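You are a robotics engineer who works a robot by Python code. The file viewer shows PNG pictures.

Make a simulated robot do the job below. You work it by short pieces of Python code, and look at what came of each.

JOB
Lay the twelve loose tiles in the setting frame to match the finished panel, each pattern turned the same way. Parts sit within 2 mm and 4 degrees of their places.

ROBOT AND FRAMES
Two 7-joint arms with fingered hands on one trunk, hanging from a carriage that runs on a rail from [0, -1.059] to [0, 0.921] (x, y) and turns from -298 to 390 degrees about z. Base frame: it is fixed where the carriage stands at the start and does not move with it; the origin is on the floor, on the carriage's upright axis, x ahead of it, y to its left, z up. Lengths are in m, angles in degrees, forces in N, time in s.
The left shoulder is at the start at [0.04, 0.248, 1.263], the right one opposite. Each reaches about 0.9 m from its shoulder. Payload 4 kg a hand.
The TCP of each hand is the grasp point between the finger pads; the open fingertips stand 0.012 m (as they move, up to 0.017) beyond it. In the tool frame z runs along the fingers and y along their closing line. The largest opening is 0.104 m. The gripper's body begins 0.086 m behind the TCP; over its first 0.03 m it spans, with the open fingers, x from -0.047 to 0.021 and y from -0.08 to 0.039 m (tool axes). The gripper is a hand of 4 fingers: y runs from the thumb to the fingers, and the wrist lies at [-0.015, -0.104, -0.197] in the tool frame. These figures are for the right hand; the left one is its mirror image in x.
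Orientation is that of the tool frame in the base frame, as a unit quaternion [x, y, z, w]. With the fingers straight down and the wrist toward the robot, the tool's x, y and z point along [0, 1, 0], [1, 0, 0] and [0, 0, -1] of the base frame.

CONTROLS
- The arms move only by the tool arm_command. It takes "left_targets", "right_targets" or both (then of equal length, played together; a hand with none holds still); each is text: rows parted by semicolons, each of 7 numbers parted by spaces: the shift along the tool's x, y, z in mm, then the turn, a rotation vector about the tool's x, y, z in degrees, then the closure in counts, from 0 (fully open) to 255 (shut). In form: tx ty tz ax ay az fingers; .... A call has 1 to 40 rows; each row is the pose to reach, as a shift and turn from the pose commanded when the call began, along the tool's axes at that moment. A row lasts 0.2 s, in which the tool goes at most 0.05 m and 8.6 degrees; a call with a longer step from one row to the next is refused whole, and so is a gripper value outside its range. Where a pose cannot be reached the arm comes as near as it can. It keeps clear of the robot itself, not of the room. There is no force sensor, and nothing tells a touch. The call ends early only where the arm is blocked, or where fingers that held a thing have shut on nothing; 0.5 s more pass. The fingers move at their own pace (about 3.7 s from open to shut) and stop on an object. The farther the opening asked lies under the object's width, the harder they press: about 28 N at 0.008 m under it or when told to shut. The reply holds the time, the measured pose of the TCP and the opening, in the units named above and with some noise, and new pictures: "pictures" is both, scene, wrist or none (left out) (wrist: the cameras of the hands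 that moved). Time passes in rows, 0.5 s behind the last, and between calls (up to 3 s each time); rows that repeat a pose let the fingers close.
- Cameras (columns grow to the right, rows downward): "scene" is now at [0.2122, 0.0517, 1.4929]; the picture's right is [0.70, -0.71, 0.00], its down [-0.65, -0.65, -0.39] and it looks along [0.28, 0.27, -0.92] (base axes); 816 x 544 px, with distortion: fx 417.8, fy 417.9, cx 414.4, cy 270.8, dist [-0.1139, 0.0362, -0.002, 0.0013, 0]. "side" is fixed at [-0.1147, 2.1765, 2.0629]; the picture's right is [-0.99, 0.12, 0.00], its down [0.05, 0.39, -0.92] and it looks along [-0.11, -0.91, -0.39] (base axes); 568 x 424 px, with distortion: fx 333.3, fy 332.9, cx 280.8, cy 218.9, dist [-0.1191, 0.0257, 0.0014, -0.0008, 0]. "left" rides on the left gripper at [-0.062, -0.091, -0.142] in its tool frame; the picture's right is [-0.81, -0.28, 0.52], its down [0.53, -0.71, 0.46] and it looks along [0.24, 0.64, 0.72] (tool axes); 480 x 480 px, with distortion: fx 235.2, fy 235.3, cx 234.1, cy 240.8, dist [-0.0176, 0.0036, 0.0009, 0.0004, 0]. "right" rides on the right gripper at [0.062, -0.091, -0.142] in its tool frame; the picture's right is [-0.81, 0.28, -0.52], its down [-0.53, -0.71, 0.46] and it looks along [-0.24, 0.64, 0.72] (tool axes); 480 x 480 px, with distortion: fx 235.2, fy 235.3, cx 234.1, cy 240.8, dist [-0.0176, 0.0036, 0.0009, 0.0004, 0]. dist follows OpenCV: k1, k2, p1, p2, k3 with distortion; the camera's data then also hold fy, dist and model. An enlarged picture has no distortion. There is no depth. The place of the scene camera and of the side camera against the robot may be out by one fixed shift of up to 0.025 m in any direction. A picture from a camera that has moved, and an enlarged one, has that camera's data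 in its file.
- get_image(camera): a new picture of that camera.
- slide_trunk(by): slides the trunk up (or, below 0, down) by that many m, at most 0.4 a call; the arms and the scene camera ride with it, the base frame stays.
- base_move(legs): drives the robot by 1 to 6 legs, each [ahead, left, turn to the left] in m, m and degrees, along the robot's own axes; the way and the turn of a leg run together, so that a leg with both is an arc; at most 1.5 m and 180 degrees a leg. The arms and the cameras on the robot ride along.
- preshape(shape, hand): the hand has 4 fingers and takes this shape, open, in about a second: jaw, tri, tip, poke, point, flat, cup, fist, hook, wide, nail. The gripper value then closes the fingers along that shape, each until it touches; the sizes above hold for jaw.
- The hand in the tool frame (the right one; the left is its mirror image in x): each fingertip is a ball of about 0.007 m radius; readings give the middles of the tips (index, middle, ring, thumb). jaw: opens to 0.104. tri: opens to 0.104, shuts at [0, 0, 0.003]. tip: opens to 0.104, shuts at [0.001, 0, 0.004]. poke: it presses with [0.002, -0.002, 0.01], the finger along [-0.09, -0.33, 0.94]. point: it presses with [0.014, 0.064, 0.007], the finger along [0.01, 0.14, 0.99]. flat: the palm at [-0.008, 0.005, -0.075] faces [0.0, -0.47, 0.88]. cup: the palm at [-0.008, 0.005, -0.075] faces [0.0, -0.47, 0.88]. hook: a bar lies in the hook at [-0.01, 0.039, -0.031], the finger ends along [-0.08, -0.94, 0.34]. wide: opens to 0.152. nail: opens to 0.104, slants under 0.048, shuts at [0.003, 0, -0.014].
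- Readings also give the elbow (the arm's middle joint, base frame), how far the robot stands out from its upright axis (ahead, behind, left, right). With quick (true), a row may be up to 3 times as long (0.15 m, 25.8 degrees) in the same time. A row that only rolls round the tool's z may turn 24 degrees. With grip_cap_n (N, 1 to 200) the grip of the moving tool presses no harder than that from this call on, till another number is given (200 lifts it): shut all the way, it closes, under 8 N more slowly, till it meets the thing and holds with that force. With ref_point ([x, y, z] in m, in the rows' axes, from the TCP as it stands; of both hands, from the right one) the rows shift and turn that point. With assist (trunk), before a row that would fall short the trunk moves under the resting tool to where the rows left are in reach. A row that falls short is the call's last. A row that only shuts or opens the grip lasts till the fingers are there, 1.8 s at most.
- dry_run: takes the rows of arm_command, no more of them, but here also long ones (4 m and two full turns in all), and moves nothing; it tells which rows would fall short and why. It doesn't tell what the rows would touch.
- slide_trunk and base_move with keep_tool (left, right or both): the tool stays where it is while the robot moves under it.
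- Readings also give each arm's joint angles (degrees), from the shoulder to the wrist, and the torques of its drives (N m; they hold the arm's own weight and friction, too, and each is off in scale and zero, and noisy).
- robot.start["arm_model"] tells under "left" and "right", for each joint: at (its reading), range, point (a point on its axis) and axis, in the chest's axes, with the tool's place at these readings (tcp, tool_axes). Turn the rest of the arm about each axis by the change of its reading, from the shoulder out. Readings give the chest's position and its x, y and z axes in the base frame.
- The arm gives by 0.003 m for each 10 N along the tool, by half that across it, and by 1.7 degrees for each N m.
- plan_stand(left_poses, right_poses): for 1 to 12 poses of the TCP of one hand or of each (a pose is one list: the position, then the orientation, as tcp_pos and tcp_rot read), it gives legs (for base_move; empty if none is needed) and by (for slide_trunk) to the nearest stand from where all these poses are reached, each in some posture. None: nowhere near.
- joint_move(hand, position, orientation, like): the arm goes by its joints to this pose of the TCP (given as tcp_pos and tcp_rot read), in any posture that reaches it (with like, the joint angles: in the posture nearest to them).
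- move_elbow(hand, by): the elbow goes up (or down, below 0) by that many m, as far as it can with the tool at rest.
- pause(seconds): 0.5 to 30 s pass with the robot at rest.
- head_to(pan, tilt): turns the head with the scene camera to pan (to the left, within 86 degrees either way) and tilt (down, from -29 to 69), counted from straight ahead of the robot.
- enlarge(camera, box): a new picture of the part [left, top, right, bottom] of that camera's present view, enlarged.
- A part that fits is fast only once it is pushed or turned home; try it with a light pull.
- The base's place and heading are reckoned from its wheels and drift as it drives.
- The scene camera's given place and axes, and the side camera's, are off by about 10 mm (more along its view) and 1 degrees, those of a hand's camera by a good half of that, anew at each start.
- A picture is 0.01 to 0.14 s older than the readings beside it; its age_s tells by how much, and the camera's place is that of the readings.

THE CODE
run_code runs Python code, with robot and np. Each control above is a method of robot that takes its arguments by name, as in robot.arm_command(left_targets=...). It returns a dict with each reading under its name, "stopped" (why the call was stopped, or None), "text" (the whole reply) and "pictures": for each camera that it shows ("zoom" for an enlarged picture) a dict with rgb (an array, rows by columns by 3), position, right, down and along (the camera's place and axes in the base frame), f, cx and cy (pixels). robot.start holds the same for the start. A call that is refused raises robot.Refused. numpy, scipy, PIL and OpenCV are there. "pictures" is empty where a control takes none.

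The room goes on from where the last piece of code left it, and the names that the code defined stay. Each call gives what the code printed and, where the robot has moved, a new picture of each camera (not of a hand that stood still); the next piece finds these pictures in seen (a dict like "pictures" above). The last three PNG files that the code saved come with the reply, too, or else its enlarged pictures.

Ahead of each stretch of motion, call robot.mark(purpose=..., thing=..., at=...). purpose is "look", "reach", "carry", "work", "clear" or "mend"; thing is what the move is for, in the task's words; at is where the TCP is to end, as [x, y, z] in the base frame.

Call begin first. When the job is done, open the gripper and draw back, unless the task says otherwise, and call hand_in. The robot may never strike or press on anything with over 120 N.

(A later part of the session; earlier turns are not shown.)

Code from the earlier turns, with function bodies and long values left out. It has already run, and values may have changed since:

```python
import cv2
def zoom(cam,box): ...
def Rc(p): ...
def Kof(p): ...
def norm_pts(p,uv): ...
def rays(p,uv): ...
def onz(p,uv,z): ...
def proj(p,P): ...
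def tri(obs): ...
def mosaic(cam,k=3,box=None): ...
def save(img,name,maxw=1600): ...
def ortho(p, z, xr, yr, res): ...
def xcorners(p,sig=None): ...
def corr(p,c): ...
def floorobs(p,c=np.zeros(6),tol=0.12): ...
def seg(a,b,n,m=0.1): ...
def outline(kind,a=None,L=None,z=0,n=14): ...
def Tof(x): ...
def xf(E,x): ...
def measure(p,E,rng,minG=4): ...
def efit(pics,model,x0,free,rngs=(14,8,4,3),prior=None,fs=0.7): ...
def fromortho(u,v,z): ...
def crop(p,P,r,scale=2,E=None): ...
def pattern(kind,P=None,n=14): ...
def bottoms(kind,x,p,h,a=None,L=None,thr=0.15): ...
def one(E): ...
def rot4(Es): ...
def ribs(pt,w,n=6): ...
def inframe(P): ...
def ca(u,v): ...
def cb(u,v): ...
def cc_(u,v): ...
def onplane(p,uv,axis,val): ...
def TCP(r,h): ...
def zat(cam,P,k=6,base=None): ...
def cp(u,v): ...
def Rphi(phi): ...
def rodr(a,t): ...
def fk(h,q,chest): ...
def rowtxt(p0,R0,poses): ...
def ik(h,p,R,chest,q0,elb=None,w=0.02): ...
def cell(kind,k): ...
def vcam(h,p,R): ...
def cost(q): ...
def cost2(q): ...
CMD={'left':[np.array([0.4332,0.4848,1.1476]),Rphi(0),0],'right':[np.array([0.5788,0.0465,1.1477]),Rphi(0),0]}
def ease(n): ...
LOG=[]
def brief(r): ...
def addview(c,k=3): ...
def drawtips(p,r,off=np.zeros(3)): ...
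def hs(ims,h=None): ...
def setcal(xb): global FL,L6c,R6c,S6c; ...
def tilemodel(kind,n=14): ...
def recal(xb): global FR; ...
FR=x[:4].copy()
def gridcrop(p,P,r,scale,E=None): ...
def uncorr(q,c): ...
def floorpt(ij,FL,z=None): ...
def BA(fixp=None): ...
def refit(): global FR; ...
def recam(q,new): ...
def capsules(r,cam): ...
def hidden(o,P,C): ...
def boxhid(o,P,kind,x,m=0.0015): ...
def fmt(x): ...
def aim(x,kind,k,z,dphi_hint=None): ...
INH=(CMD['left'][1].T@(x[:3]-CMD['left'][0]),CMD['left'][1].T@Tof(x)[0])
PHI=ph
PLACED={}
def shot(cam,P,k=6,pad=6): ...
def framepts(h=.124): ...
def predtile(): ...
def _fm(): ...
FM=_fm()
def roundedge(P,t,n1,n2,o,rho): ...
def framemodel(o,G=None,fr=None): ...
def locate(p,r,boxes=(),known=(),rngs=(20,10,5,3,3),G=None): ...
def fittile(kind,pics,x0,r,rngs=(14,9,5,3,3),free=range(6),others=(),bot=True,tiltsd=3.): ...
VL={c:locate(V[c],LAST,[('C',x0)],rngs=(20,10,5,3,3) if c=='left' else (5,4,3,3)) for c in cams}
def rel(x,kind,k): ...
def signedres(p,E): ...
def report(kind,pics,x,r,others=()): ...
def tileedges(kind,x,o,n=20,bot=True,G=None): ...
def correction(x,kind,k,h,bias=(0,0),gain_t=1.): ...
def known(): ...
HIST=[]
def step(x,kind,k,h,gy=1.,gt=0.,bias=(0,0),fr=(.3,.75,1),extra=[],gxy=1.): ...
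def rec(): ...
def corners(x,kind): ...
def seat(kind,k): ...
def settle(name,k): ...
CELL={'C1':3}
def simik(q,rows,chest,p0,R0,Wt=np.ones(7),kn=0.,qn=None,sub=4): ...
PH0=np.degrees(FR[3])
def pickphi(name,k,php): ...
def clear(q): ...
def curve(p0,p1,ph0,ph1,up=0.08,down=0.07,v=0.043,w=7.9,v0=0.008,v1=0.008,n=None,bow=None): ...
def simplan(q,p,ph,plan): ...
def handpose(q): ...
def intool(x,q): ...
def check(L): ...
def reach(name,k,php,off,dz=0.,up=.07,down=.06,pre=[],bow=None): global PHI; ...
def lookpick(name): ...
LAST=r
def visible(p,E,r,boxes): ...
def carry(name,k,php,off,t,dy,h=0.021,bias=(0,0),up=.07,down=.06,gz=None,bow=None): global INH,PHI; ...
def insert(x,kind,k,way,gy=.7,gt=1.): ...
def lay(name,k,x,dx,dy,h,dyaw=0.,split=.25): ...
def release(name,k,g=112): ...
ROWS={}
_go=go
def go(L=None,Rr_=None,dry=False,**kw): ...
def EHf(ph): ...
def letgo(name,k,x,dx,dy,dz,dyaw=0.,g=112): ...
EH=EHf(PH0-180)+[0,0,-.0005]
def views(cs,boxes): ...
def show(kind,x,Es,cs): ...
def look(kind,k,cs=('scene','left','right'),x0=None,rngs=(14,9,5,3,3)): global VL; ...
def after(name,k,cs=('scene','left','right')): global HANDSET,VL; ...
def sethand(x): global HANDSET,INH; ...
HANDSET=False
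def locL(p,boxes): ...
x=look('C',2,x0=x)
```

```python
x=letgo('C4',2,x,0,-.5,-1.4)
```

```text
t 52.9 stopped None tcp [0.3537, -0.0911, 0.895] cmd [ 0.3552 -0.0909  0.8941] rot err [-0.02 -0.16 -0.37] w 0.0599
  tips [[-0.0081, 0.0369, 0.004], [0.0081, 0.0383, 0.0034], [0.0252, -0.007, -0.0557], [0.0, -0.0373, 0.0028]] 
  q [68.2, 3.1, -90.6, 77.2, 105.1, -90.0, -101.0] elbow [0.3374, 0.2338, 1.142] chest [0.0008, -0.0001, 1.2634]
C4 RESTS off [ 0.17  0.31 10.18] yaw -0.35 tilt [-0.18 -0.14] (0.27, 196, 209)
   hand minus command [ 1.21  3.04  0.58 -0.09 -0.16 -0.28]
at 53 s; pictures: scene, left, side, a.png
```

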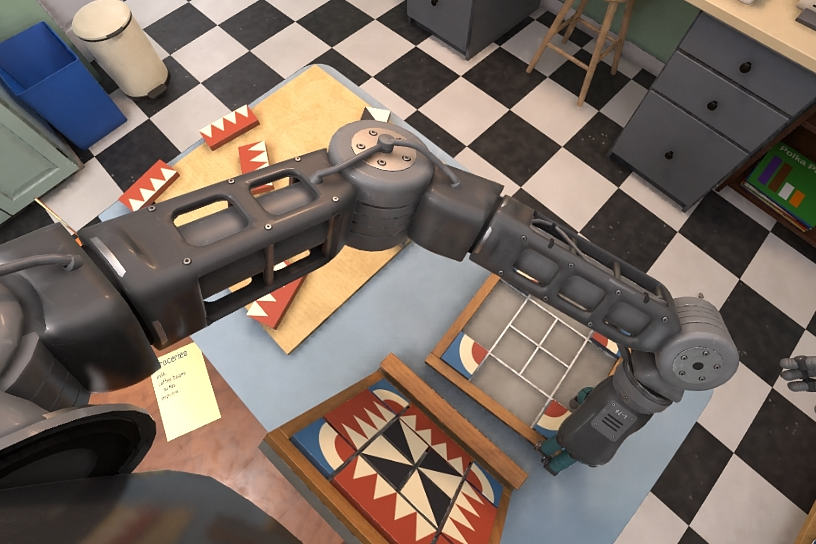

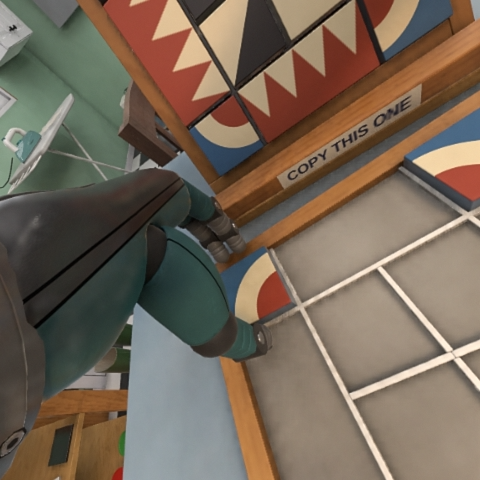

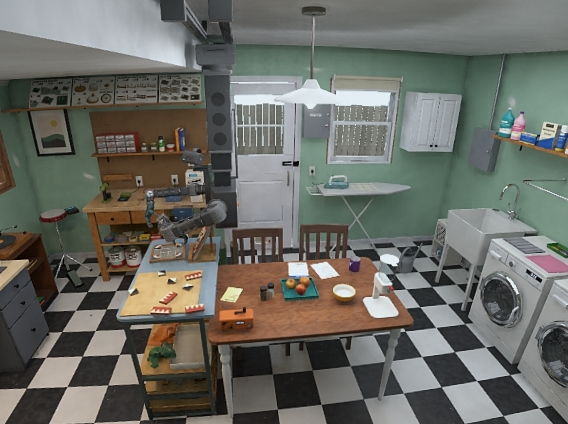

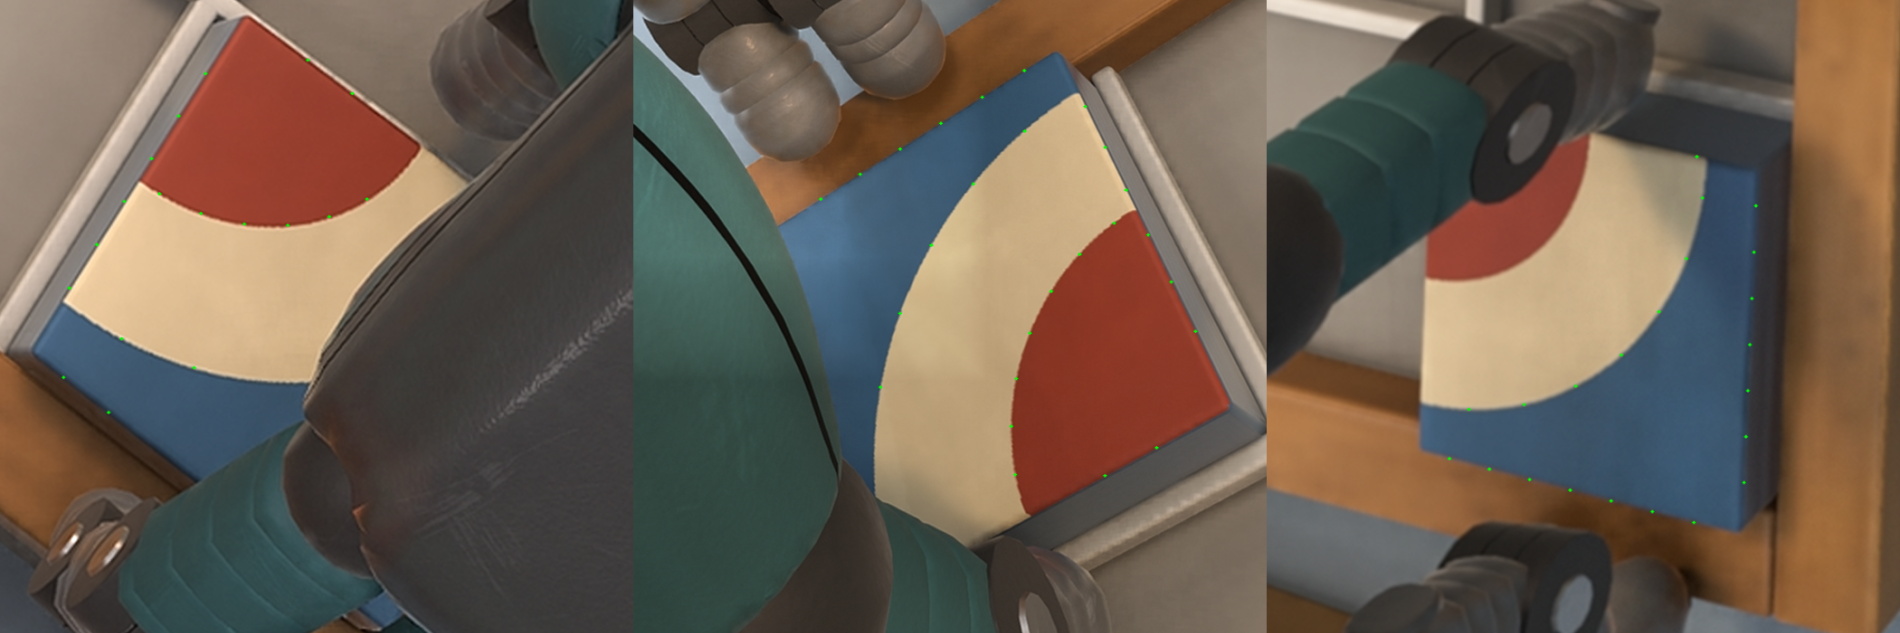

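```python
EH=EHf(pickphi('E3',1,PH0-90))+[-.0005,-.0005,-.0015]
r=reach('E3',1,PH0-90,0,dz=.002,bow=.05)
t,dy=lookpick('E3')
def survey(cs=('scene','right'),upd=True):
    global VS
    VS={c:locate(shot(c,framepts()),LAST,known(),(),rngs=(7,5,3,3)) for c in cs}
    for c in cs: print('  ',VS[c]['_q'])
    for name in PLACED:
        x,q,_=fittile(name[0],list(VS.values()),PLACED[name],LAST,bot=False,rngs=(6,4,3,3)); print(name,rel(x,name[0],CELL[name]),q)
        if upd and abs(x[2]-FR[2]-.0101)<.0007:
            x[2]=FR[2]+.0101; x[4:6]=0; PLACED[name]=fittile(name[0],list(VS.values()),x,LAST,bot=False,rngs=(4,3,3),free=[0,1,3])[0]
survey()
```

```text
24 rows; every row is in reach | panel 0.059 table 0.055 aerial 0.084 right 0.09 lim 19 [  61.  108. -106.   74.  145.  -77. -137.]
t 58.1 stopped None tcp [0.164, 0.6759, 0.8865] cmd [0.166  0.6765 0.888 ] rot err [-0.34 -0.03 -0.11] w 0.0664
  tips [[-0.0086, 0.0401, 0.0044], [0.0086, 0.04, 0.0038], [0.0252, -0.007, -0.0557], [-0.0004, -0.0408, 0.0035]] 
  q [62.6, 107.7, -106.7, 73.9, 145.0, -77.3, -137.5] elbow [-0.029, 0.5651, 1.2864] chest [0.0008, -0.0001, 1.2637]
left [165.98 678.12 880.75] yaw 99.75 tilt [0. 0.] (0.11, 72, 72) 
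scene [165.02 679.15 880.95] yaw 99.78 tilt [0. 0.] (0.1, 88, 88) 
in tool [ 2.21 -0.58  5.39] yaw 0.05 implied hand-cmd [-3.26  0.72 -1.61]
   scene rot [-0.11  0.01  0.03] shift [-0.1   0.44  0.69] med 0.12 in 193/193
   right rot [-0.04  0.07  0.01] shift [-0.17 -0.53  0.21] med 0.13 in 161/161
C1 off [ 0.15  0.35 10.18] yaw -0.23 tilt [-0.43  0.14] (0.26, 242, 245)
C2 off [-0.13 -0.1  10.29] yaw 0.56 tilt [-0.13  0.09] (0.22, 215, 225)
C3 off [ 0.52 -0.21 10.25] yaw -0.03 tilt [-0.11 -0.12] (0.16, 229, 245)
C4 off [ 0.24  0.25 10.28] yaw -0.32 tilt [-0.33  0.  ] (0.25, 237, 245)
at 58 s; pictures: scene, left, side, a.png
```

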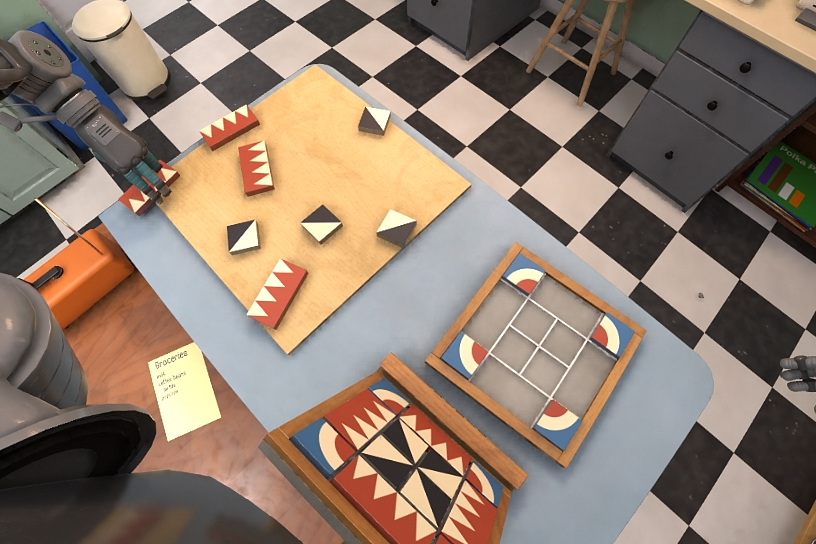

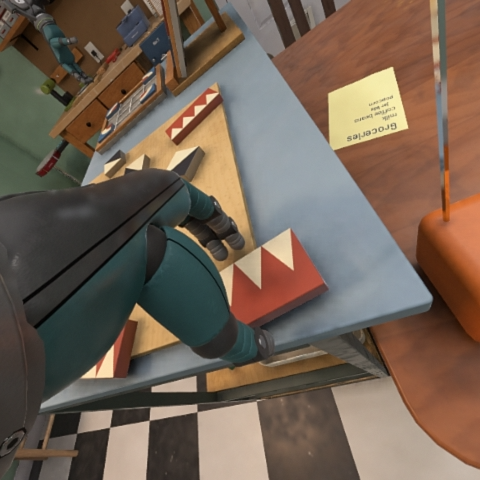

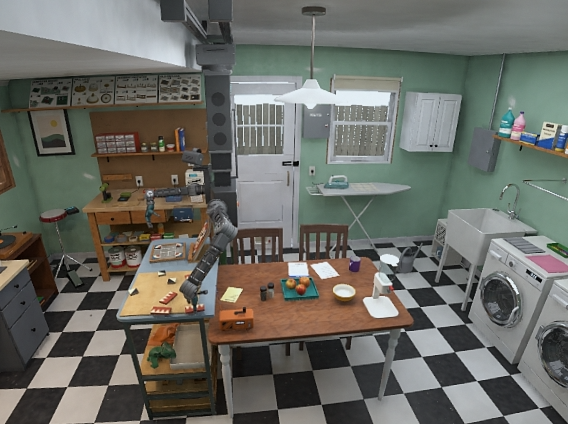

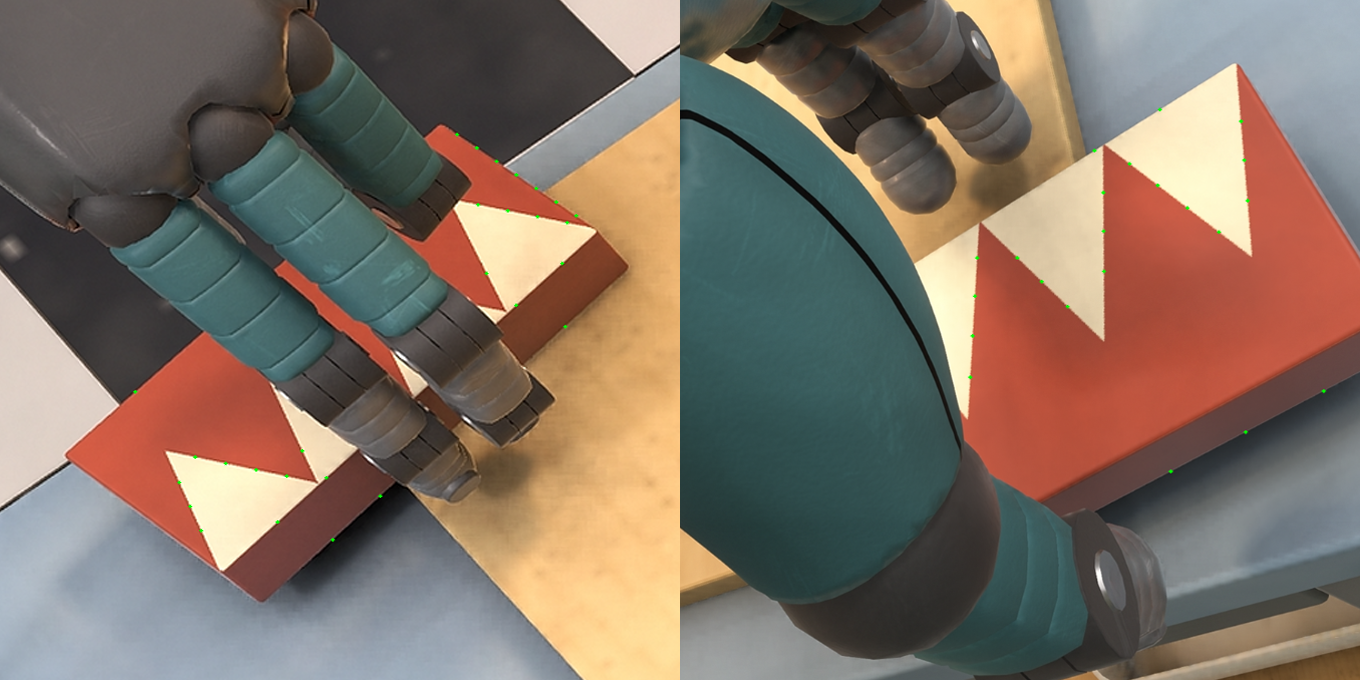

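```python
CAP=None
def go(L=None,Rr_=None,dry=False,**kw):
    global CAP
    if not dry and L:
        ROWS[len(LOG)]=L
        if CAP: kw['grip_cap_n']=CAP; CAP=None
    return _go(L,Rr_,dry,**kw)
CAP=10; TILT=np.radians([0.4,0,0]); EH=np.array([-.0004,.0015,-.0002])
r=carry('E3',1,PH0-90,-.0003,t,dy,h=.026,bias=(0,-.0014),gz=.0035)
x=look('E',1,rngs=(25,16,9,5,3,3))
```

```text
t 60.2 stopped None tcp [0.1679, 0.6776, 0.8869] cmd [0.1685 0.6766 0.8861] rot err [-0.22 -0.13 -0.11] w 0.0442
  tips [[-0.0079, 0.0263, 0.0037], [0.0081, 0.0274, 0.0043], [0.0246, -0.0065, -0.0607], [0.0006, -0.0321, 0.004]] 
  q [62.6, 107.3, -106.7, 73.7, 145.0, -77.2, -137.3] elbow [-0.0253, 0.5672, 1.2866] chest [0.0008, -0.0002, 1.2637]
gripped [166.39 678.63 880.93] yaw 99.49 tilt [0.21 0.23] (0.09, 72, 72) in tool [-0.82 -2.12  4.18]
21 rows; every row is in reach | panel 0.128 table 0.061 aerial 0.078 right 0.28 lim 15 [ 60.  51. -82. 114.  83. -49. -27.]
t 64.9 stopped None tcp [0.4217, 0.0773, 0.9083] cmd [0.4206 0.0777 0.9071] rot err [-0.52 -0.01  0.03] w 0.0431
  tips [[-0.0099, 0.027, 0.0045], [0.008, 0.0264, 0.0041], [0.025, -0.004, -0.0662], [-0.0018, -0.0326, 0.003]] 
  q [61.3, 51.1, -83.0, 113.8, 84.1, -48.3, -27.8] elbow [0.2419, 0.4798, 1.1563] chest [0.0008, -0.0001, 1.2633]
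   scene rot [-0.08  0.06  0.03] shift [-0.67  0.71  0.37] med 0.17 in 318/334
   left rot [ 0.08 -0.07 -0.02] shift [ 0.01  0.44 -0.3 ] med 0.27 in 217/226
   right rot [-0.05  0.07 -0.  ] shift [-0.14 -0.44  0.13] med 0.19 in 354/355
   scene off [ 0.39 -2.29 26.22] yaw 0.30 tilt [-0.62 -1.35] (0.23, 90, 93)
   left off [ 0.21 -2.12 26.6 ] yaw 0.39 tilt [ 0.25 -1.15] (0.28, 95, 96)
   right off [ 0.32 -2.29 26.22] yaw 0.29 tilt [-0.62 -1.35] (0.13, 107, 108)
TILE off [ 0.32 -2.28 26.22] yaw 0.29 tilt [-0.62 -1.35] (0.17, 273, 288) in tool [-1.41 -2.34  4.5 ] 
   [[52.76, 53.84, 13.72], [-51.21, 53.31, 11.27], [52.52, 103.83, 13.17], [-51.45, 103.3, 10.73]]
   hand minus command [ 0.63  0.57  0.37 -0.38 -0.03 -0.02]
at 65 s; pictures: scene, left, side, a.png
```

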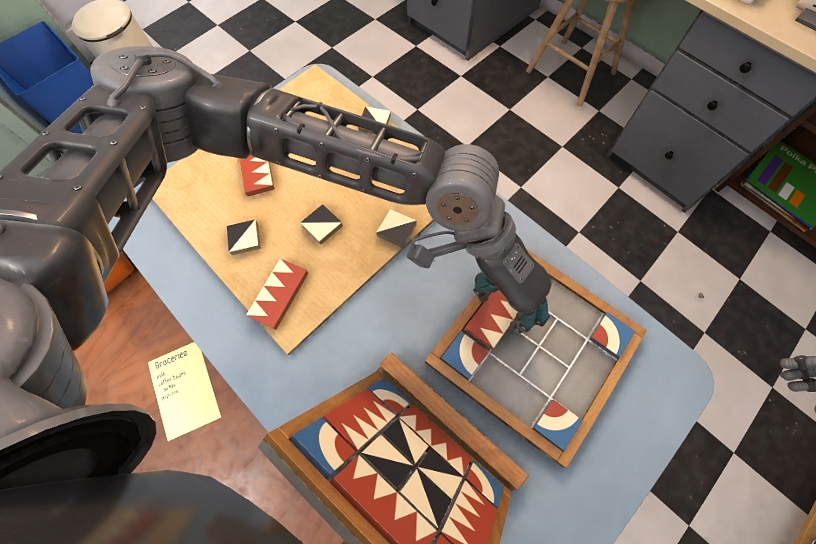

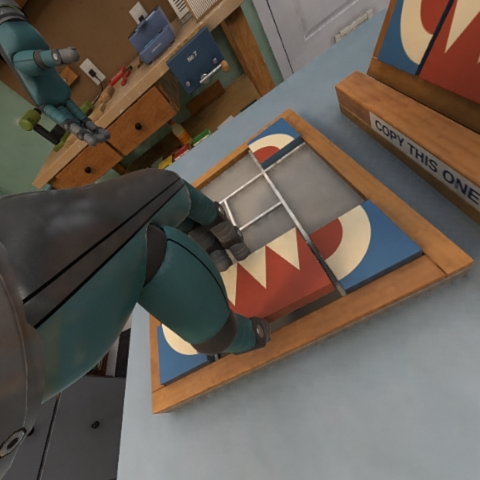

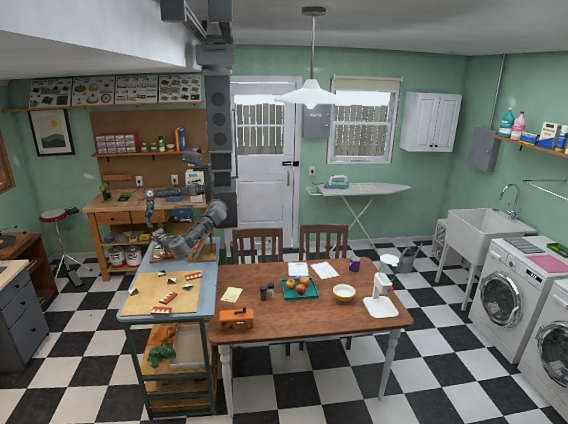

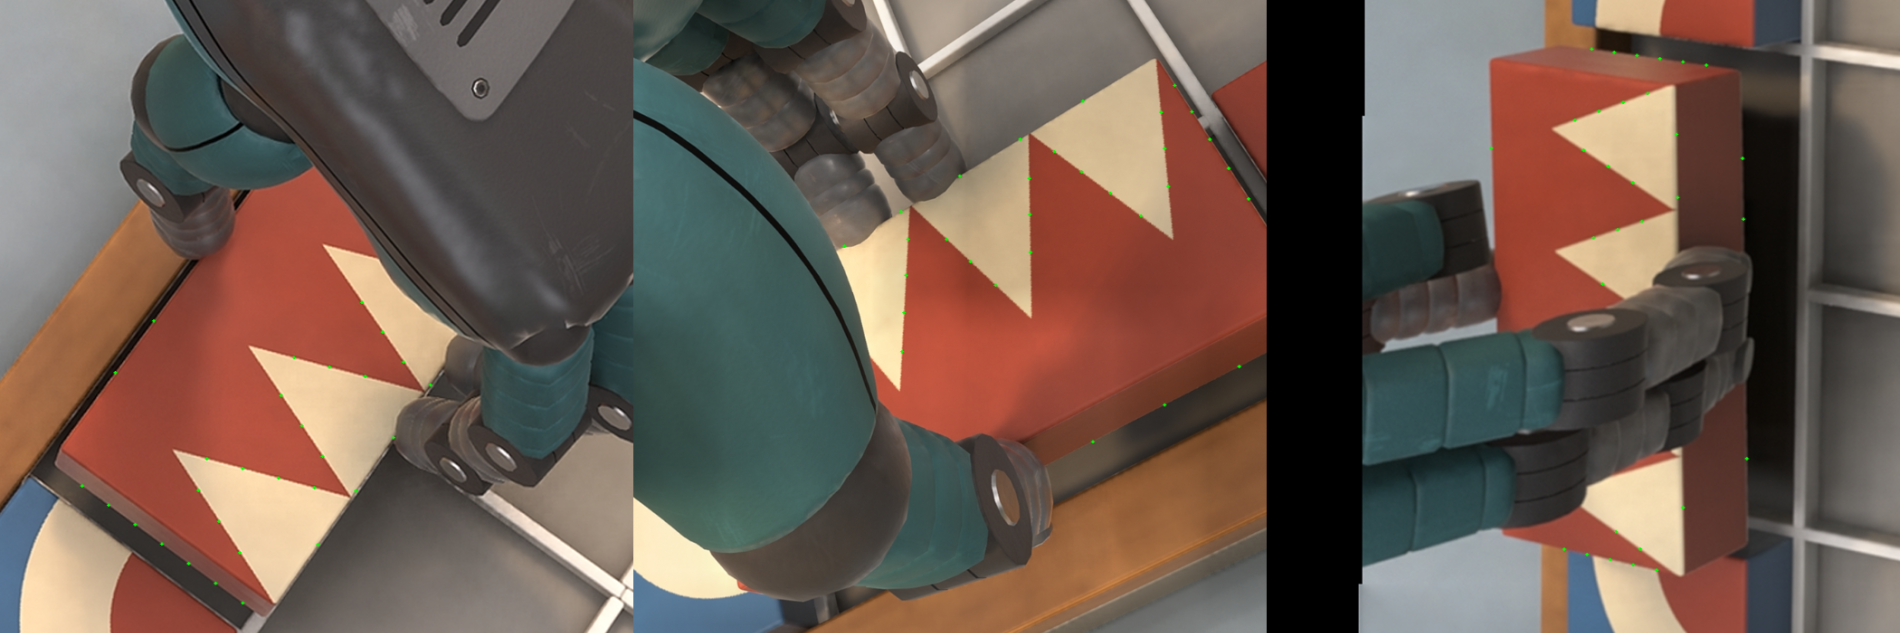

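```python
r=insert(x,'E',1,[(0,-1.7,21.5),(0,-1.0,17.2),(0,0,15.4)],gy=.6)
x=look('E',1)
```

```text
t 65.9 stopped None tcp [0.4209, 0.0796, 0.895] cmd [0.4201 0.0799 0.8962] rot err [-0.03 -0.1   0.08] w 0.0431
  tips [[-0.0099, 0.027, 0.0045], [0.008, 0.0264, 0.0041], [0.025, -0.004, -0.0662], [-0.0018, -0.0326, 0.003]] 
  q [60.8, 50.3, -83.5, 112.2, 84.4, -49.1, -28.3] elbow [0.2396, 0.4777, 1.1535] chest [0.0007, -0.0001, 1.2633]
   scene rot [-0.07  0.04  0.04] shift [-0.57  0.39  0.48] med 0.20 in 328/339
   left rot [ 0.14 -0.09  0.05] shift [-0.11  0.47 -0.35] med 0.20 in 218/225
   right rot [-0.05  0.07 -0.  ] shift [-0.07 -0.5   0.12] med 0.20 in 355/357
   scene off [-0.71 -0.07 15.06] yaw 0.19 tilt [ 0.43 -0.11] (0.2, 72, 73)
   left off [-0.95  0.16 15.38] yaw 0.38 tilt [1.04 0.03] (0.24, 86, 87)
   right off [-0.85  0.01 15.06] yaw 0.33 tilt [ 0.43 -0.11] (0.09, 73, 76)
TILE off [-0.86  0.02 15.06] yaw 0.34 tilt [ 0.43 -0.11] (0.19, 221, 227) in tool [-1.42 -2.35  4.51] 
   [[51.31, 56.43, 0.97], [-52.69, 55.83, 0.77], [51.01, 106.43, 1.34], [-52.98, 105.82, 1.15]]
   hand minus command [-0.21  0.46  0.01  0.1  -0.09  0.14]
at 66 s; pictures: scene, left, side, a.png
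```

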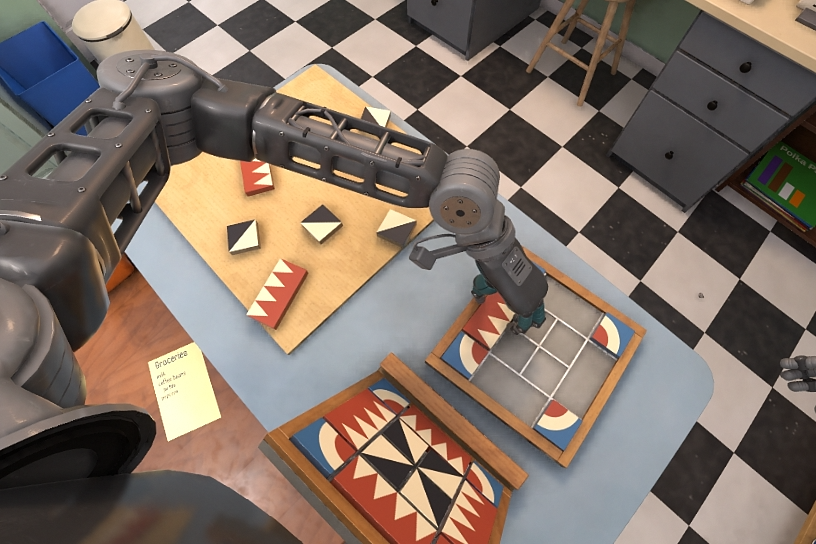

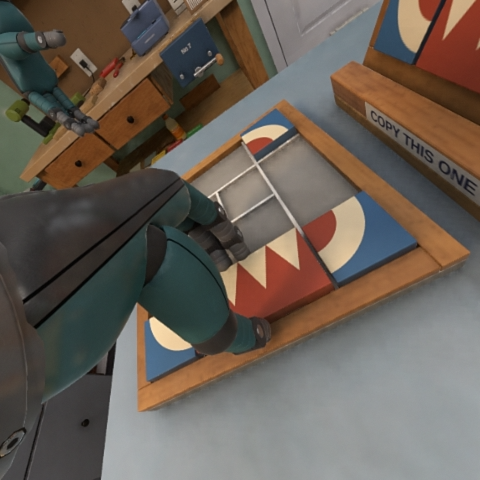

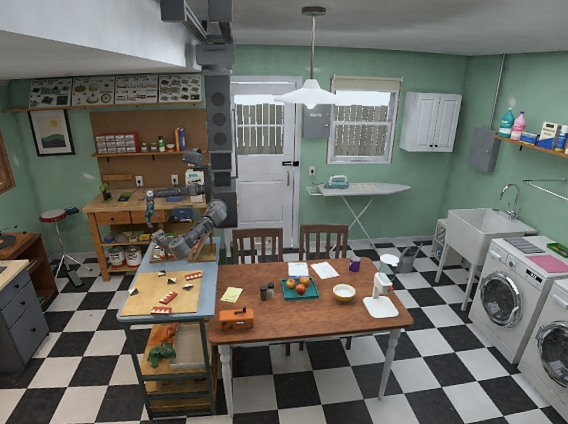

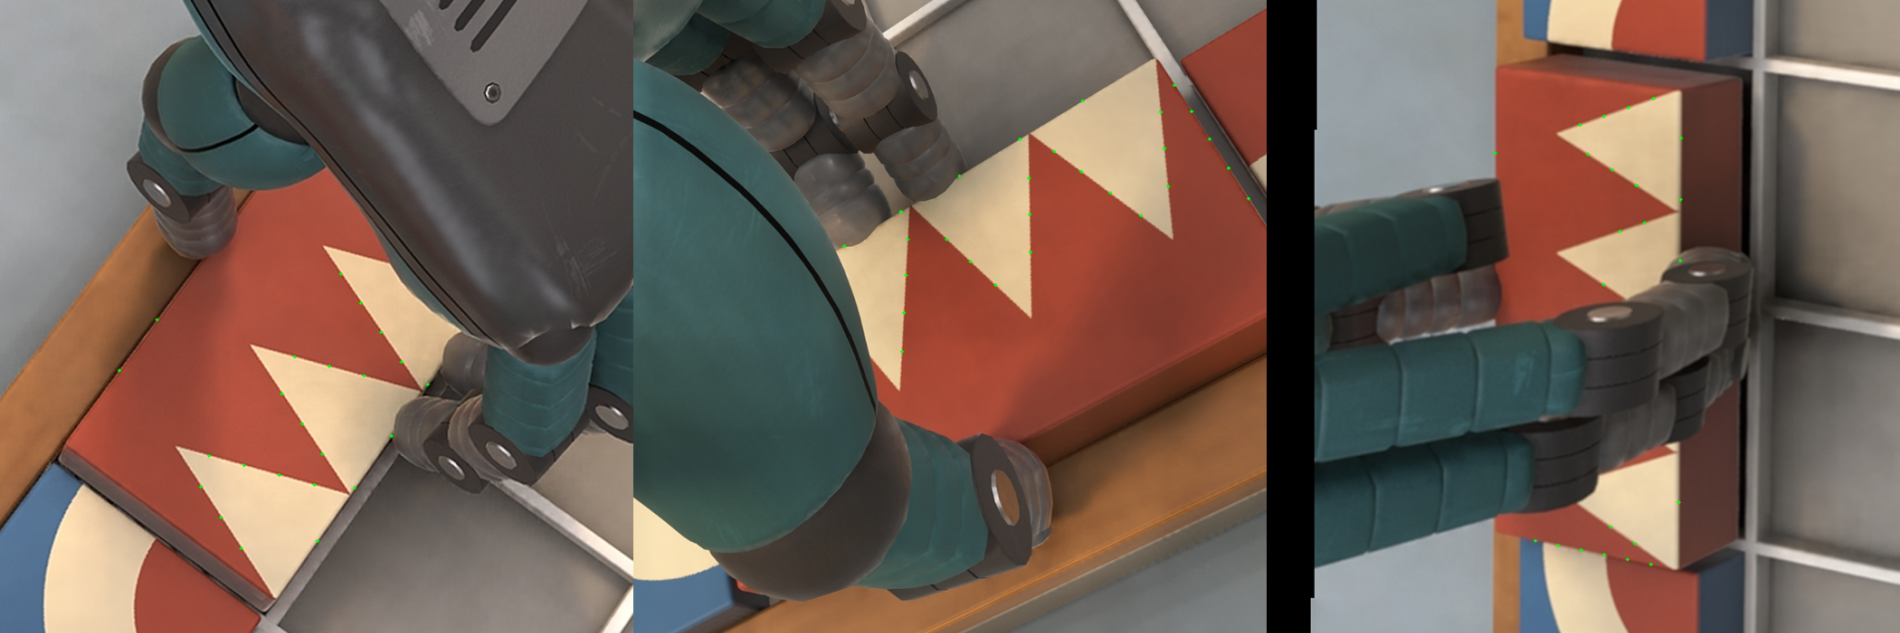

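```python
sethand(x); lay('E3',1,x,.9,0,12.8,dyaw=-.15,split=.15)
x=look('E',1)
if np.degrees(np.abs(x[4:6])).max()<1 and x[2]-FR[2]<.0137: x=release('E3',1)
```

```text
t 66.5 stopped None tcp [0.421, 0.08, 0.8932] cmd [0.421  0.08   0.8939] rot err [ 0.21 -0.2   0.23] w 0.0431
  tips [[-0.0099, 0.027, 0.0045], [0.008, 0.0264, 0.0041], [0.025, -0.004, -0.0662], [-0.0018, -0.0326, 0.003]] 
  q [60.5, 50.3, -83.6, 112.0, 84.4, -48.9, -28.7] elbow [0.2401, 0.4772, 1.1526] chest [0.0007, -0.0001, 1.2633]
   scene rot [-0.08  0.05  0.03] shift [-0.56  0.58  0.46] med 0.17 in 324/339
   left rot [ 0.05 -0.02  0.04] shift [-0.13  0.13 -0.08] med 0.24 in 218/224
   right rot [-0.04  0.07  0.  ] shift [-0.02 -0.55  0.1 ] med 0.20 in 349/350
   scene off [-0.07  0.37 12.84] yaw 0.02 tilt [ 0.49 -0.68] (0.12, 72, 73)
   left off [-0.2   0.57 13.12] yaw 0.12 tilt [ 1.09 -0.52] (0.2, 86, 87)
   right off [-0.14  0.46 12.84] yaw 0.14 tilt [ 0.49 -0.68] (0.11, 72, 74)
TILE off [-0.15  0.46 12.84] yaw 0.14 tilt [ 0.49 -0.68] (0.2, 219, 224) in tool [-1.42 -2.29  4.49] 
   [[52.07, 56.71, -0.75], [-51.92, 56.46, -1.98], [51.95, 106.7, -0.33], [-52.04, 106.46, -1.56]]
   hand minus command [-0.45  0.94  0.03  0.09 -0.13  0.26]
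t 67.7 stopped None tcp [0.4212, 0.0801, 0.8933] cmd [0.421  0.08   0.8939] rot err [ 0.21 -0.2   0.23] w 0.0595
  tips [[-0.0102, 0.037, 0.0034], [0.0075, 0.0357, 0.0039], [0.025, -0.0067, -0.0565], [-0.0006, -0.0385, 0.0026]] 
  q [60.6, 50.3, -83.5, 112.0, 84.4, -48.9, -28.6] elbow [0.2401, 0.4772, 1.1526] chest [0.0008, -0.0001, 1.2633]
E3 RESTS off [ 0.17  0.51 10.19] yaw 0.05 tilt [0.03 0.08] (0.2, 225, 225)
at 68 s; pictures: scene, left, side, a.png
```

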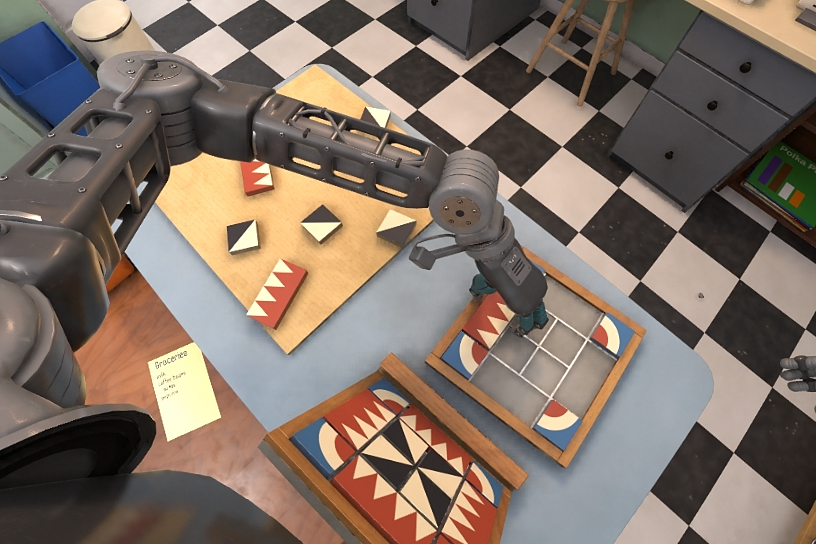

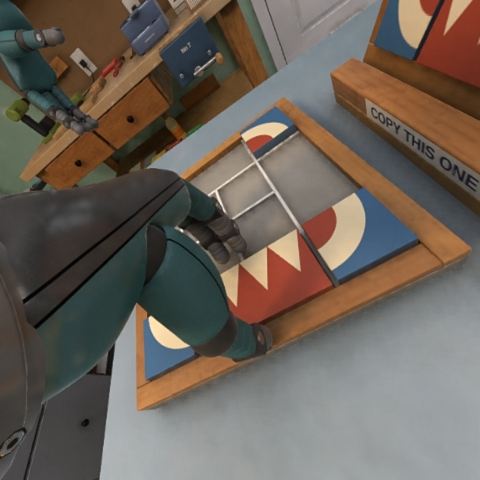

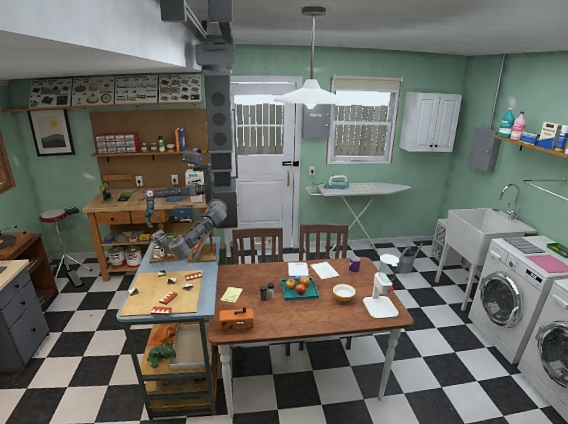

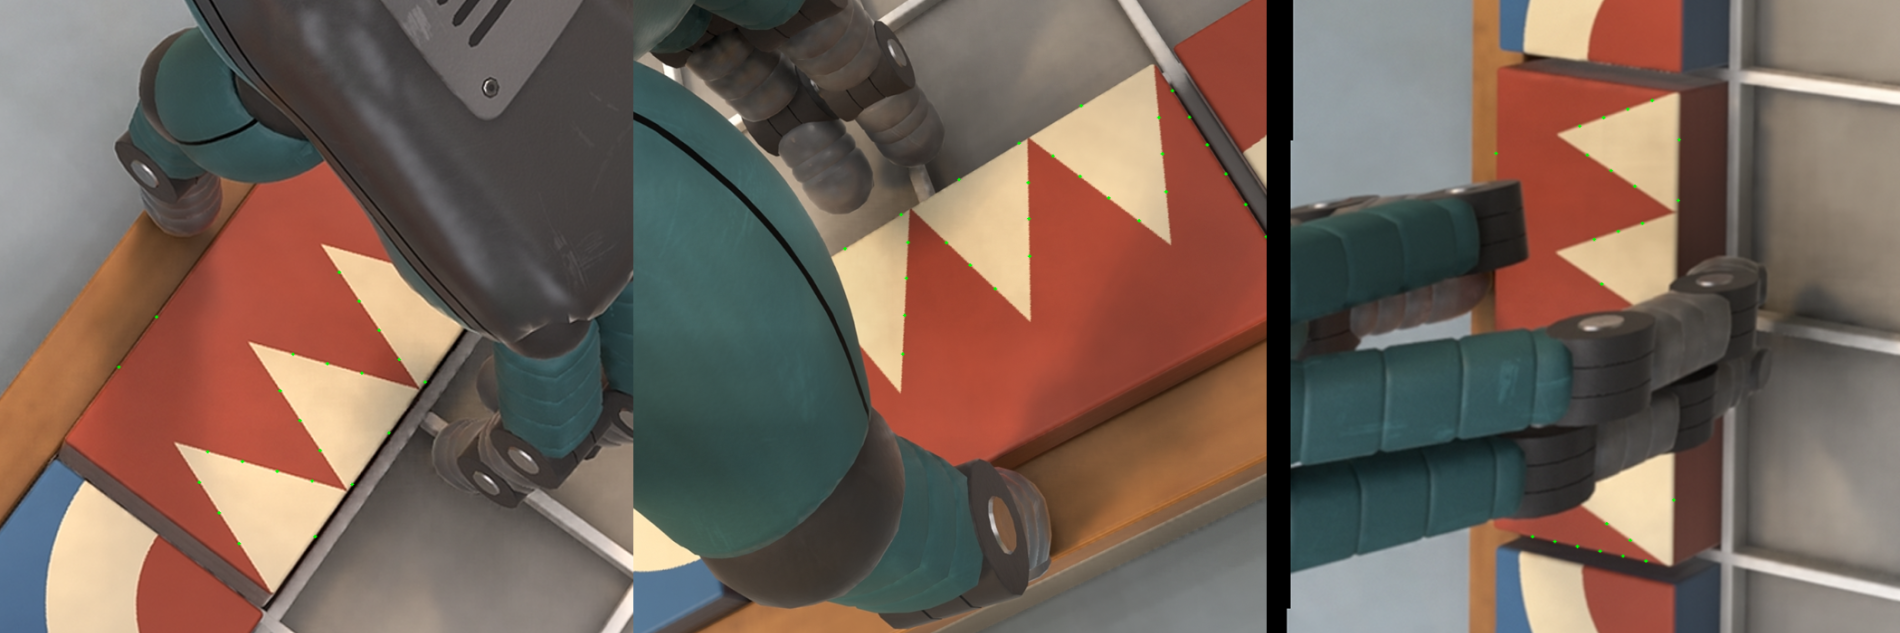

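```python
qn=np.array(LAST['left_joint angles'])
for pl_ in([('E2',2,PH0,0),('E4',0,PH0,0),('E1',3,PH0-90,0)],[('E2',0,PH0-180,0),('E1',3,PH0-90,0),('E4',2,PH0-180,0)],[('E2',0,PH0-180,0),('E1',2,PH0-180,0),('E4',3,PH0-90,0)]):
    simplan(qn,CMD['left'][0],PHI,pl_); print()
```

```text
E2 pick    -29 17 bow 0.00 [  65.  109. -102.  103.  135.  -30.  -70.] elb [-0.03  0.56  1.29] pan 0.143 tab 0.052 aer 0.129 r 0.28 lim 16 j 4
E2 place     6 20 bow 0.13 [  44.   23.  -86.  125.    9. -107.   94.] elb [0.26 0.35 1.04] pan 0.043 tab 0.060 aer 0.134 r 0.25 lim 7 j 6
E4 pick    -70 16 bow 0.10 [ 50. 114. -99. 137. 118. -28. -83.] elb [-0.04  0.56  1.33] pan 0.047 tab 0.052 aer 0.171 r 0.25 lim 2 j 4
E4 place     6 16 bow 0.05 [ 50.  23. -75. 104.  18. -89.  79.] elb [0.28 0.35 1.07] pan 0.104 tab 0.060 aer 0.166 r 0.16 lim 2 j 4
E1 pick    -99 21 bow 0.00 [  51.   74.  -72.   40.  124.  -98. -139.] elb [0.14 0.55 1.2 ] pan 0.105 tab 0.052 aer 0.170 r 0.16 lim 17 j 4
E1 place   -84 23 bow 0.00 [ 59.  24. -82.  98.  70. -53. -14.] elb [0.31 0.35 1.11] pan 0.115 tab 0.060 aer 0.171 r 0.13 lim 17 j 6

E2 pick    -29 17 bow 0.00 [  65.  109. -102.  103.  135.  -30.  -70.] elb [-0.03  0.56  1.29] pan 0.143 tab 0.052 aer 0.129 r 0.28 lim 16 j 4
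E2 place  -174 24 bow 0.00 [  74.    2.  -92.   46.  109. -101. -129.] elb [0.35 0.23 1.17] pan 0.104 tab 0.060 aer 0.134 r 0.19 lim 14 j 6
E1 pick    -99 21 bow 0.00 [  62.   75.  -90.   40.  131.  -96. -141.] elb [0.14 0.55 1.21] pan 0.106 tab 0.052 aer 0.178 r 0.19 lim 14 j 6
E1 place   -84 23 bow 0.00 [ 70.  25. -94.  98.  76. -44. -11.] elb [0.33 0.36 1.16] pan 0.125 tab 0.060 aer 0.180 r 0.13 lim 19 j 6
E4 pick    -70 17 bow 0.03 [  65.  116. -110.  137.  110.  -33.  -78.] elb [-0.07  0.55  1.3 ] pan 0.077 tab 0.052 aer 0.176 r 0.13 lim 2 j 4
E4 place  -174 18 bow 0.00 [  72.   18.  -96.   91.  109.  -86. -102.] elb [0.34 0.32 1.16] pan 0.027 tab 0.060 aer 0.181 r 0.17 lim 2 j 4

E2 pick    -29 17 bow 0.00 [  65.  109. -102.  103.  135.  -30.  -70.] elb [-0.03  0.56  1.29] pan 0.143 tab 0.052 aer 0.129 r 0.28 lim 16 j 4
E2 place  -174 24 bow 0.00 [  74.    2.  -92.   46.  109. -101. -129.] elb [0.35 0.23 1.17] pan 0.104 tab 0.060 aer 0.134 r 0.19 lim 14 j 6
E1 pick    -99 21 bow 0.00 [  62.   75.  -90.   40.  131.  -96. -141.] elb [0.14 0.55 1.21] pan 0.106 tab 0.052 aer 0.178 r 0.19 lim 14 j 6
E1 place  -174 21 bow 0.00 [  69.   18.  -93.   91.  107.  -88. -101.] elb [0.34 0.32 1.15] pan 0.051 tab 0.060 aer 0.180 r 0.17 lim 19 j 6
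E4 pick    -70 18 bow 0.00 [  58.  115. -105.  137.  113.  -31.  -80.] elb [-0.06  0.55  1.31] pan 0.027 tab 0.052 aer 0.179 r 0.18 lim 3 j 4
E4 place   -84 17 bow 0.03 [ 64.  25. -87.  98.  73. -49. -13.] elb [0.32 0.36 1.13] pan 0.078 tab 0.060 aer 0.182 r 0.13 lim 2 j 4
at 68 s; pictures: none, as the robot has not moved
```

```python
GY=-0.0014
EH=EHf(pickphi('E2',0,PH0-180))+[-.0005,-.0005,-.0015]
r=reach('E2',0,PH0-180,0,dz=.002)
t,dy=lookpick('E2'); survey()
```

```text
17 rows; every row is in reach | panel 0.143 table 0.055 aerial 0.131 right 0.28 lim 16 [  65.  110. -101.  104.  135.  -30.  -70.]
t 71.5 stopped None tcp [0.3277, 0.5652, 0.8881] cmd [0.3291 0.5652 0.888 ] rot err [-0.2  -0.12  0.05] w 0.0667
  tips [[-0.0087, 0.0401, 0.0037], [0.0078, 0.0402, 0.0038], [0.025, -0.0067, -0.0565], [0.0002, -0.0408, 0.0039]] 
  q [64.7, 109.6, -101.2, 103.5, 135.1, -30.1, -70.1] elbow [-0.0345, 0.5618, 1.2906] chest [-0.0005, 0.0005, 1.2615]
left [328.74 566.82 880.95] yaw 151.39 tilt [0. 0.] (0.16, 72, 72) 
scene [328.63 565.69 880.95] yaw 151.32 tilt [0. 0.] (0.08, 117, 117) 
in tool [0.14 0.77 6.63] yaw -0.18 implied hand-cmd [-1.42  0.14 -0.38]
   scene rot [-0.09  0.01  0.03] shift [-0.25  0.36  0.61] med 0.11 in 181/181
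   right rot [-0.04  0.07  0.  ] shift [-0.12 -0.48  0.24] med 0.13 in 151/151
C1 off [ 0.15  0.35 10.19] yaw -0.26 tilt [-0.44  0.14] (0.25, 243, 245)
C2 off [-0.12 -0.11 10.3 ] yaw 0.52 tilt [-0.17  0.17] (0.2, 215, 225)
C3 off [ 0.51 -0.22 10.23] yaw 0.03 tilt [-0.11 -0.04] (0.17, 239, 245)
C4 off [ 0.25  0.25 10.28] yaw -0.32 tilt [-0.3   0.02] (0.25, 237, 245)
E3 off [ 0.22  0.41 10.25] yaw 0.01 tilt [-0.11  0.11] (0.16, 285, 285)
at 72 s; pictures: scene, left, side, a.png
```

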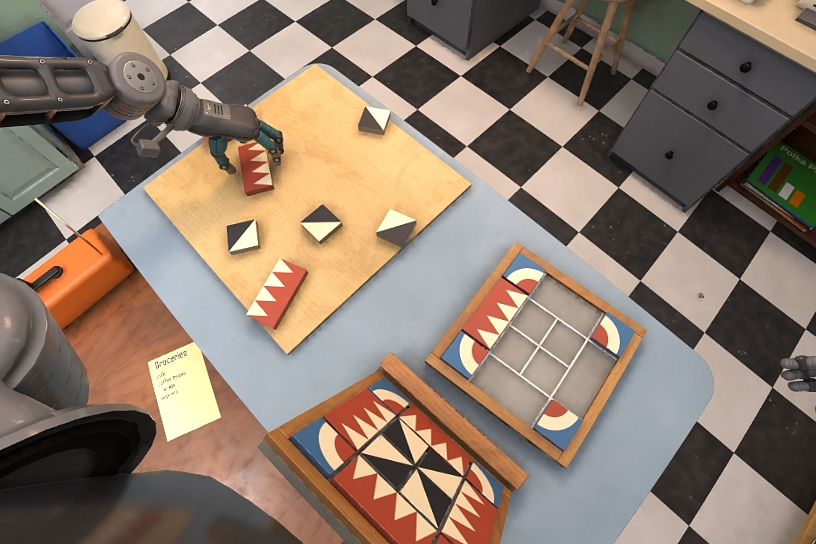

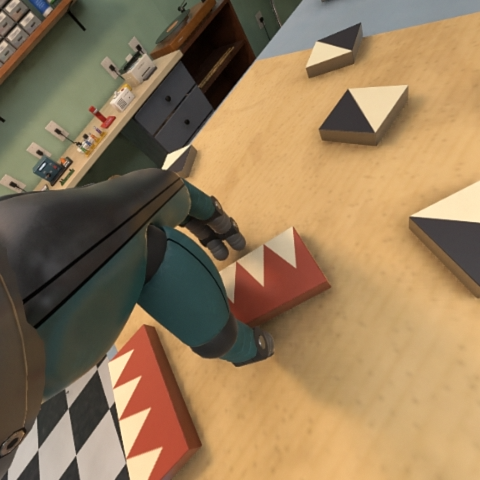

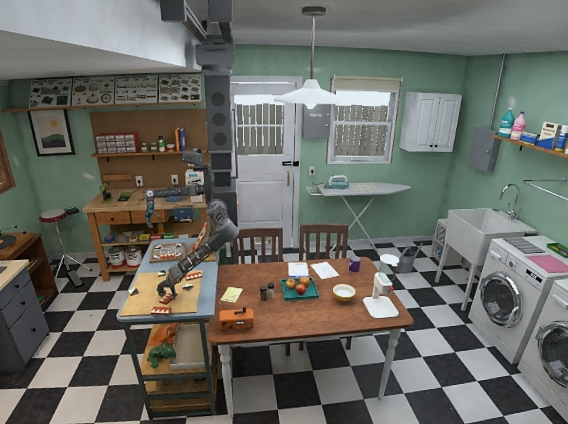

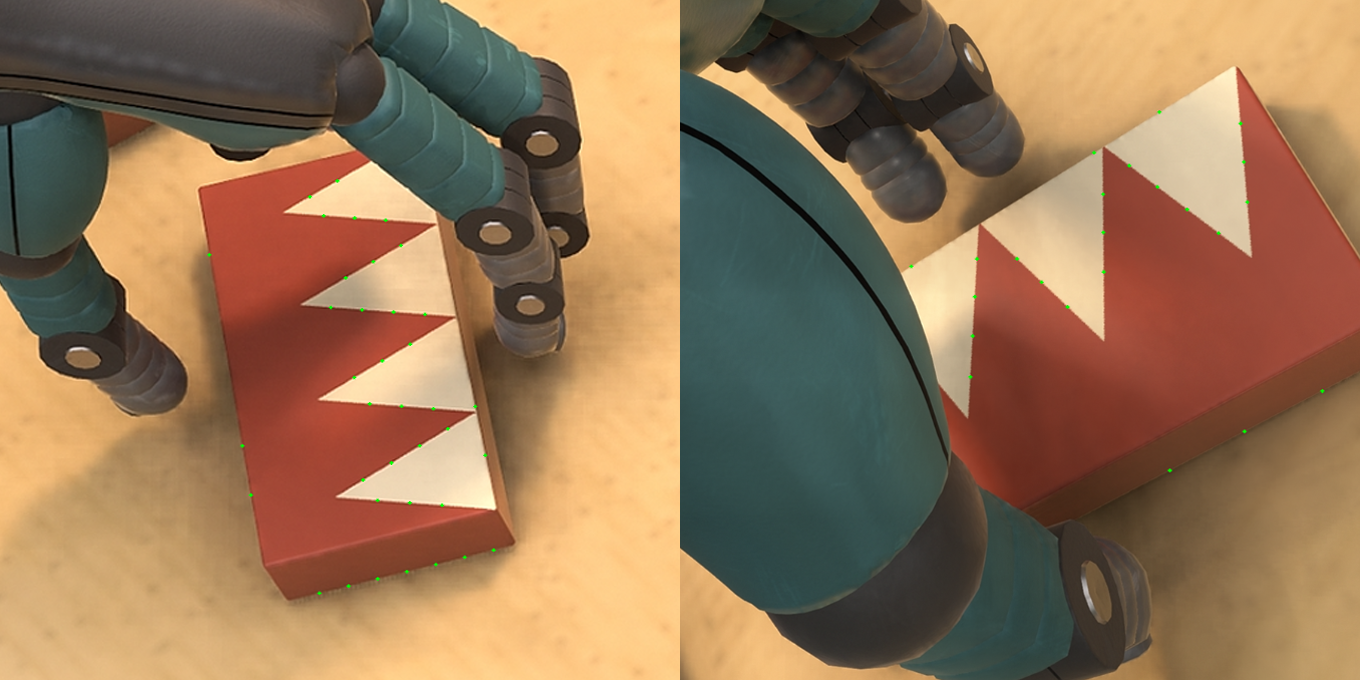

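```python
EH=np.array([.0012,.0028,.0003])
r=carry('E2',0,PH0-180,.0002,t,dy,h=.026,bias=(-.0014,0),gz=.0033)
x=look('E',0,rngs=(25,16,9,5,3,3))
```

```text
t 73.6 stopped None tcp [0.3312, 0.5646, 0.8843] cmd [0.331  0.5641 0.8846] rot err [-0.16  0.04  0.05] w 0.0445
  tips [[-0.009, 0.0265, 0.0042], [0.0089, 0.0271, 0.0033], [0.0249, -0.0077, -0.0604], [0.0005, -0.0334, 0.0037]] 
  q [64.7, 108.9, -101.5, 103.2, 135.1, -29.6, -70.1] elbow [-0.0321, 0.5638, 1.2891] chest [-0.0005, 0.0004, 1.2614]
gripped [327.67 565.85 882.09] yaw 151.03 tilt [0.12 0.14] (0.11, 75, 76) in tool [ 0.24 -3.01  2.78]
23 rows; every row is in reach | panel 0.107 table 0.062 aerial 0.137 right 0.19 lim 13 [  75.    3.  -91.   49.  110. -101. -126.]
t 78.7 stopped None tcp [0.5027, 0.0071, 0.9056] cmd [0.5029 0.008  0.9051] rot err [ 0.2  -0.23  0.1 ] w 0.0437
  tips [[-0.009, 0.0265, 0.0042], [0.0089, 0.0271, 0.0033], [0.0247, -0.0048, -0.0657], [0.0005, -0.0334, 0.0037]] 
  q [74.5, 3.4, -90.7, 49.6, 109.1, -101.2, -125.6] elbow [0.3538, 0.2353, 1.1753] chest [-0.0005, 0.0005, 1.2616]
   scene rot [-0.04  0.03  0.02] shift [-0.83  0.16  0.52] med 0.22 in 439/451
   left rot [ 0.11 -0.09  0.02] shift [ 0.5   0.04 -0.22] med 0.16 in 269/269
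   right rot [-0.03  0.07  0.01] shift [-0.17 -0.5   0.26] med 0.21 in 318/319
   scene off [-0.9  -0.15 25.2 ] yaw 0.02 tilt [-0.74  0.14] (0.1, 62, 62)
   left off [-0.78 -0.06 25.26] yaw 0.03 tilt [-0.47 -0.03] (0.05, 75, 75)
   right off [-0.81 -0.05 25.2 ] yaw 0.11 tilt [-0.74  0.14] (0.17, 89, 91)
TILE off [-0.82 -0.07 25.2 ] yaw 0.13 tilt [-0.74  0.14] (0.19, 216, 218) in tool [ 0.29 -2.94  3.06] 
   [[55.27, -52.31, 11.94], [55.03, 51.69, 10.59], [105.27, -52.19, 11.81], [105.03, 51.8, 10.46]]
   hand minus command [ 1.87  2.84 -0.2   0.25 -0.16  0.13]
at 79 s; pictures: scene, left, side, a.png
```

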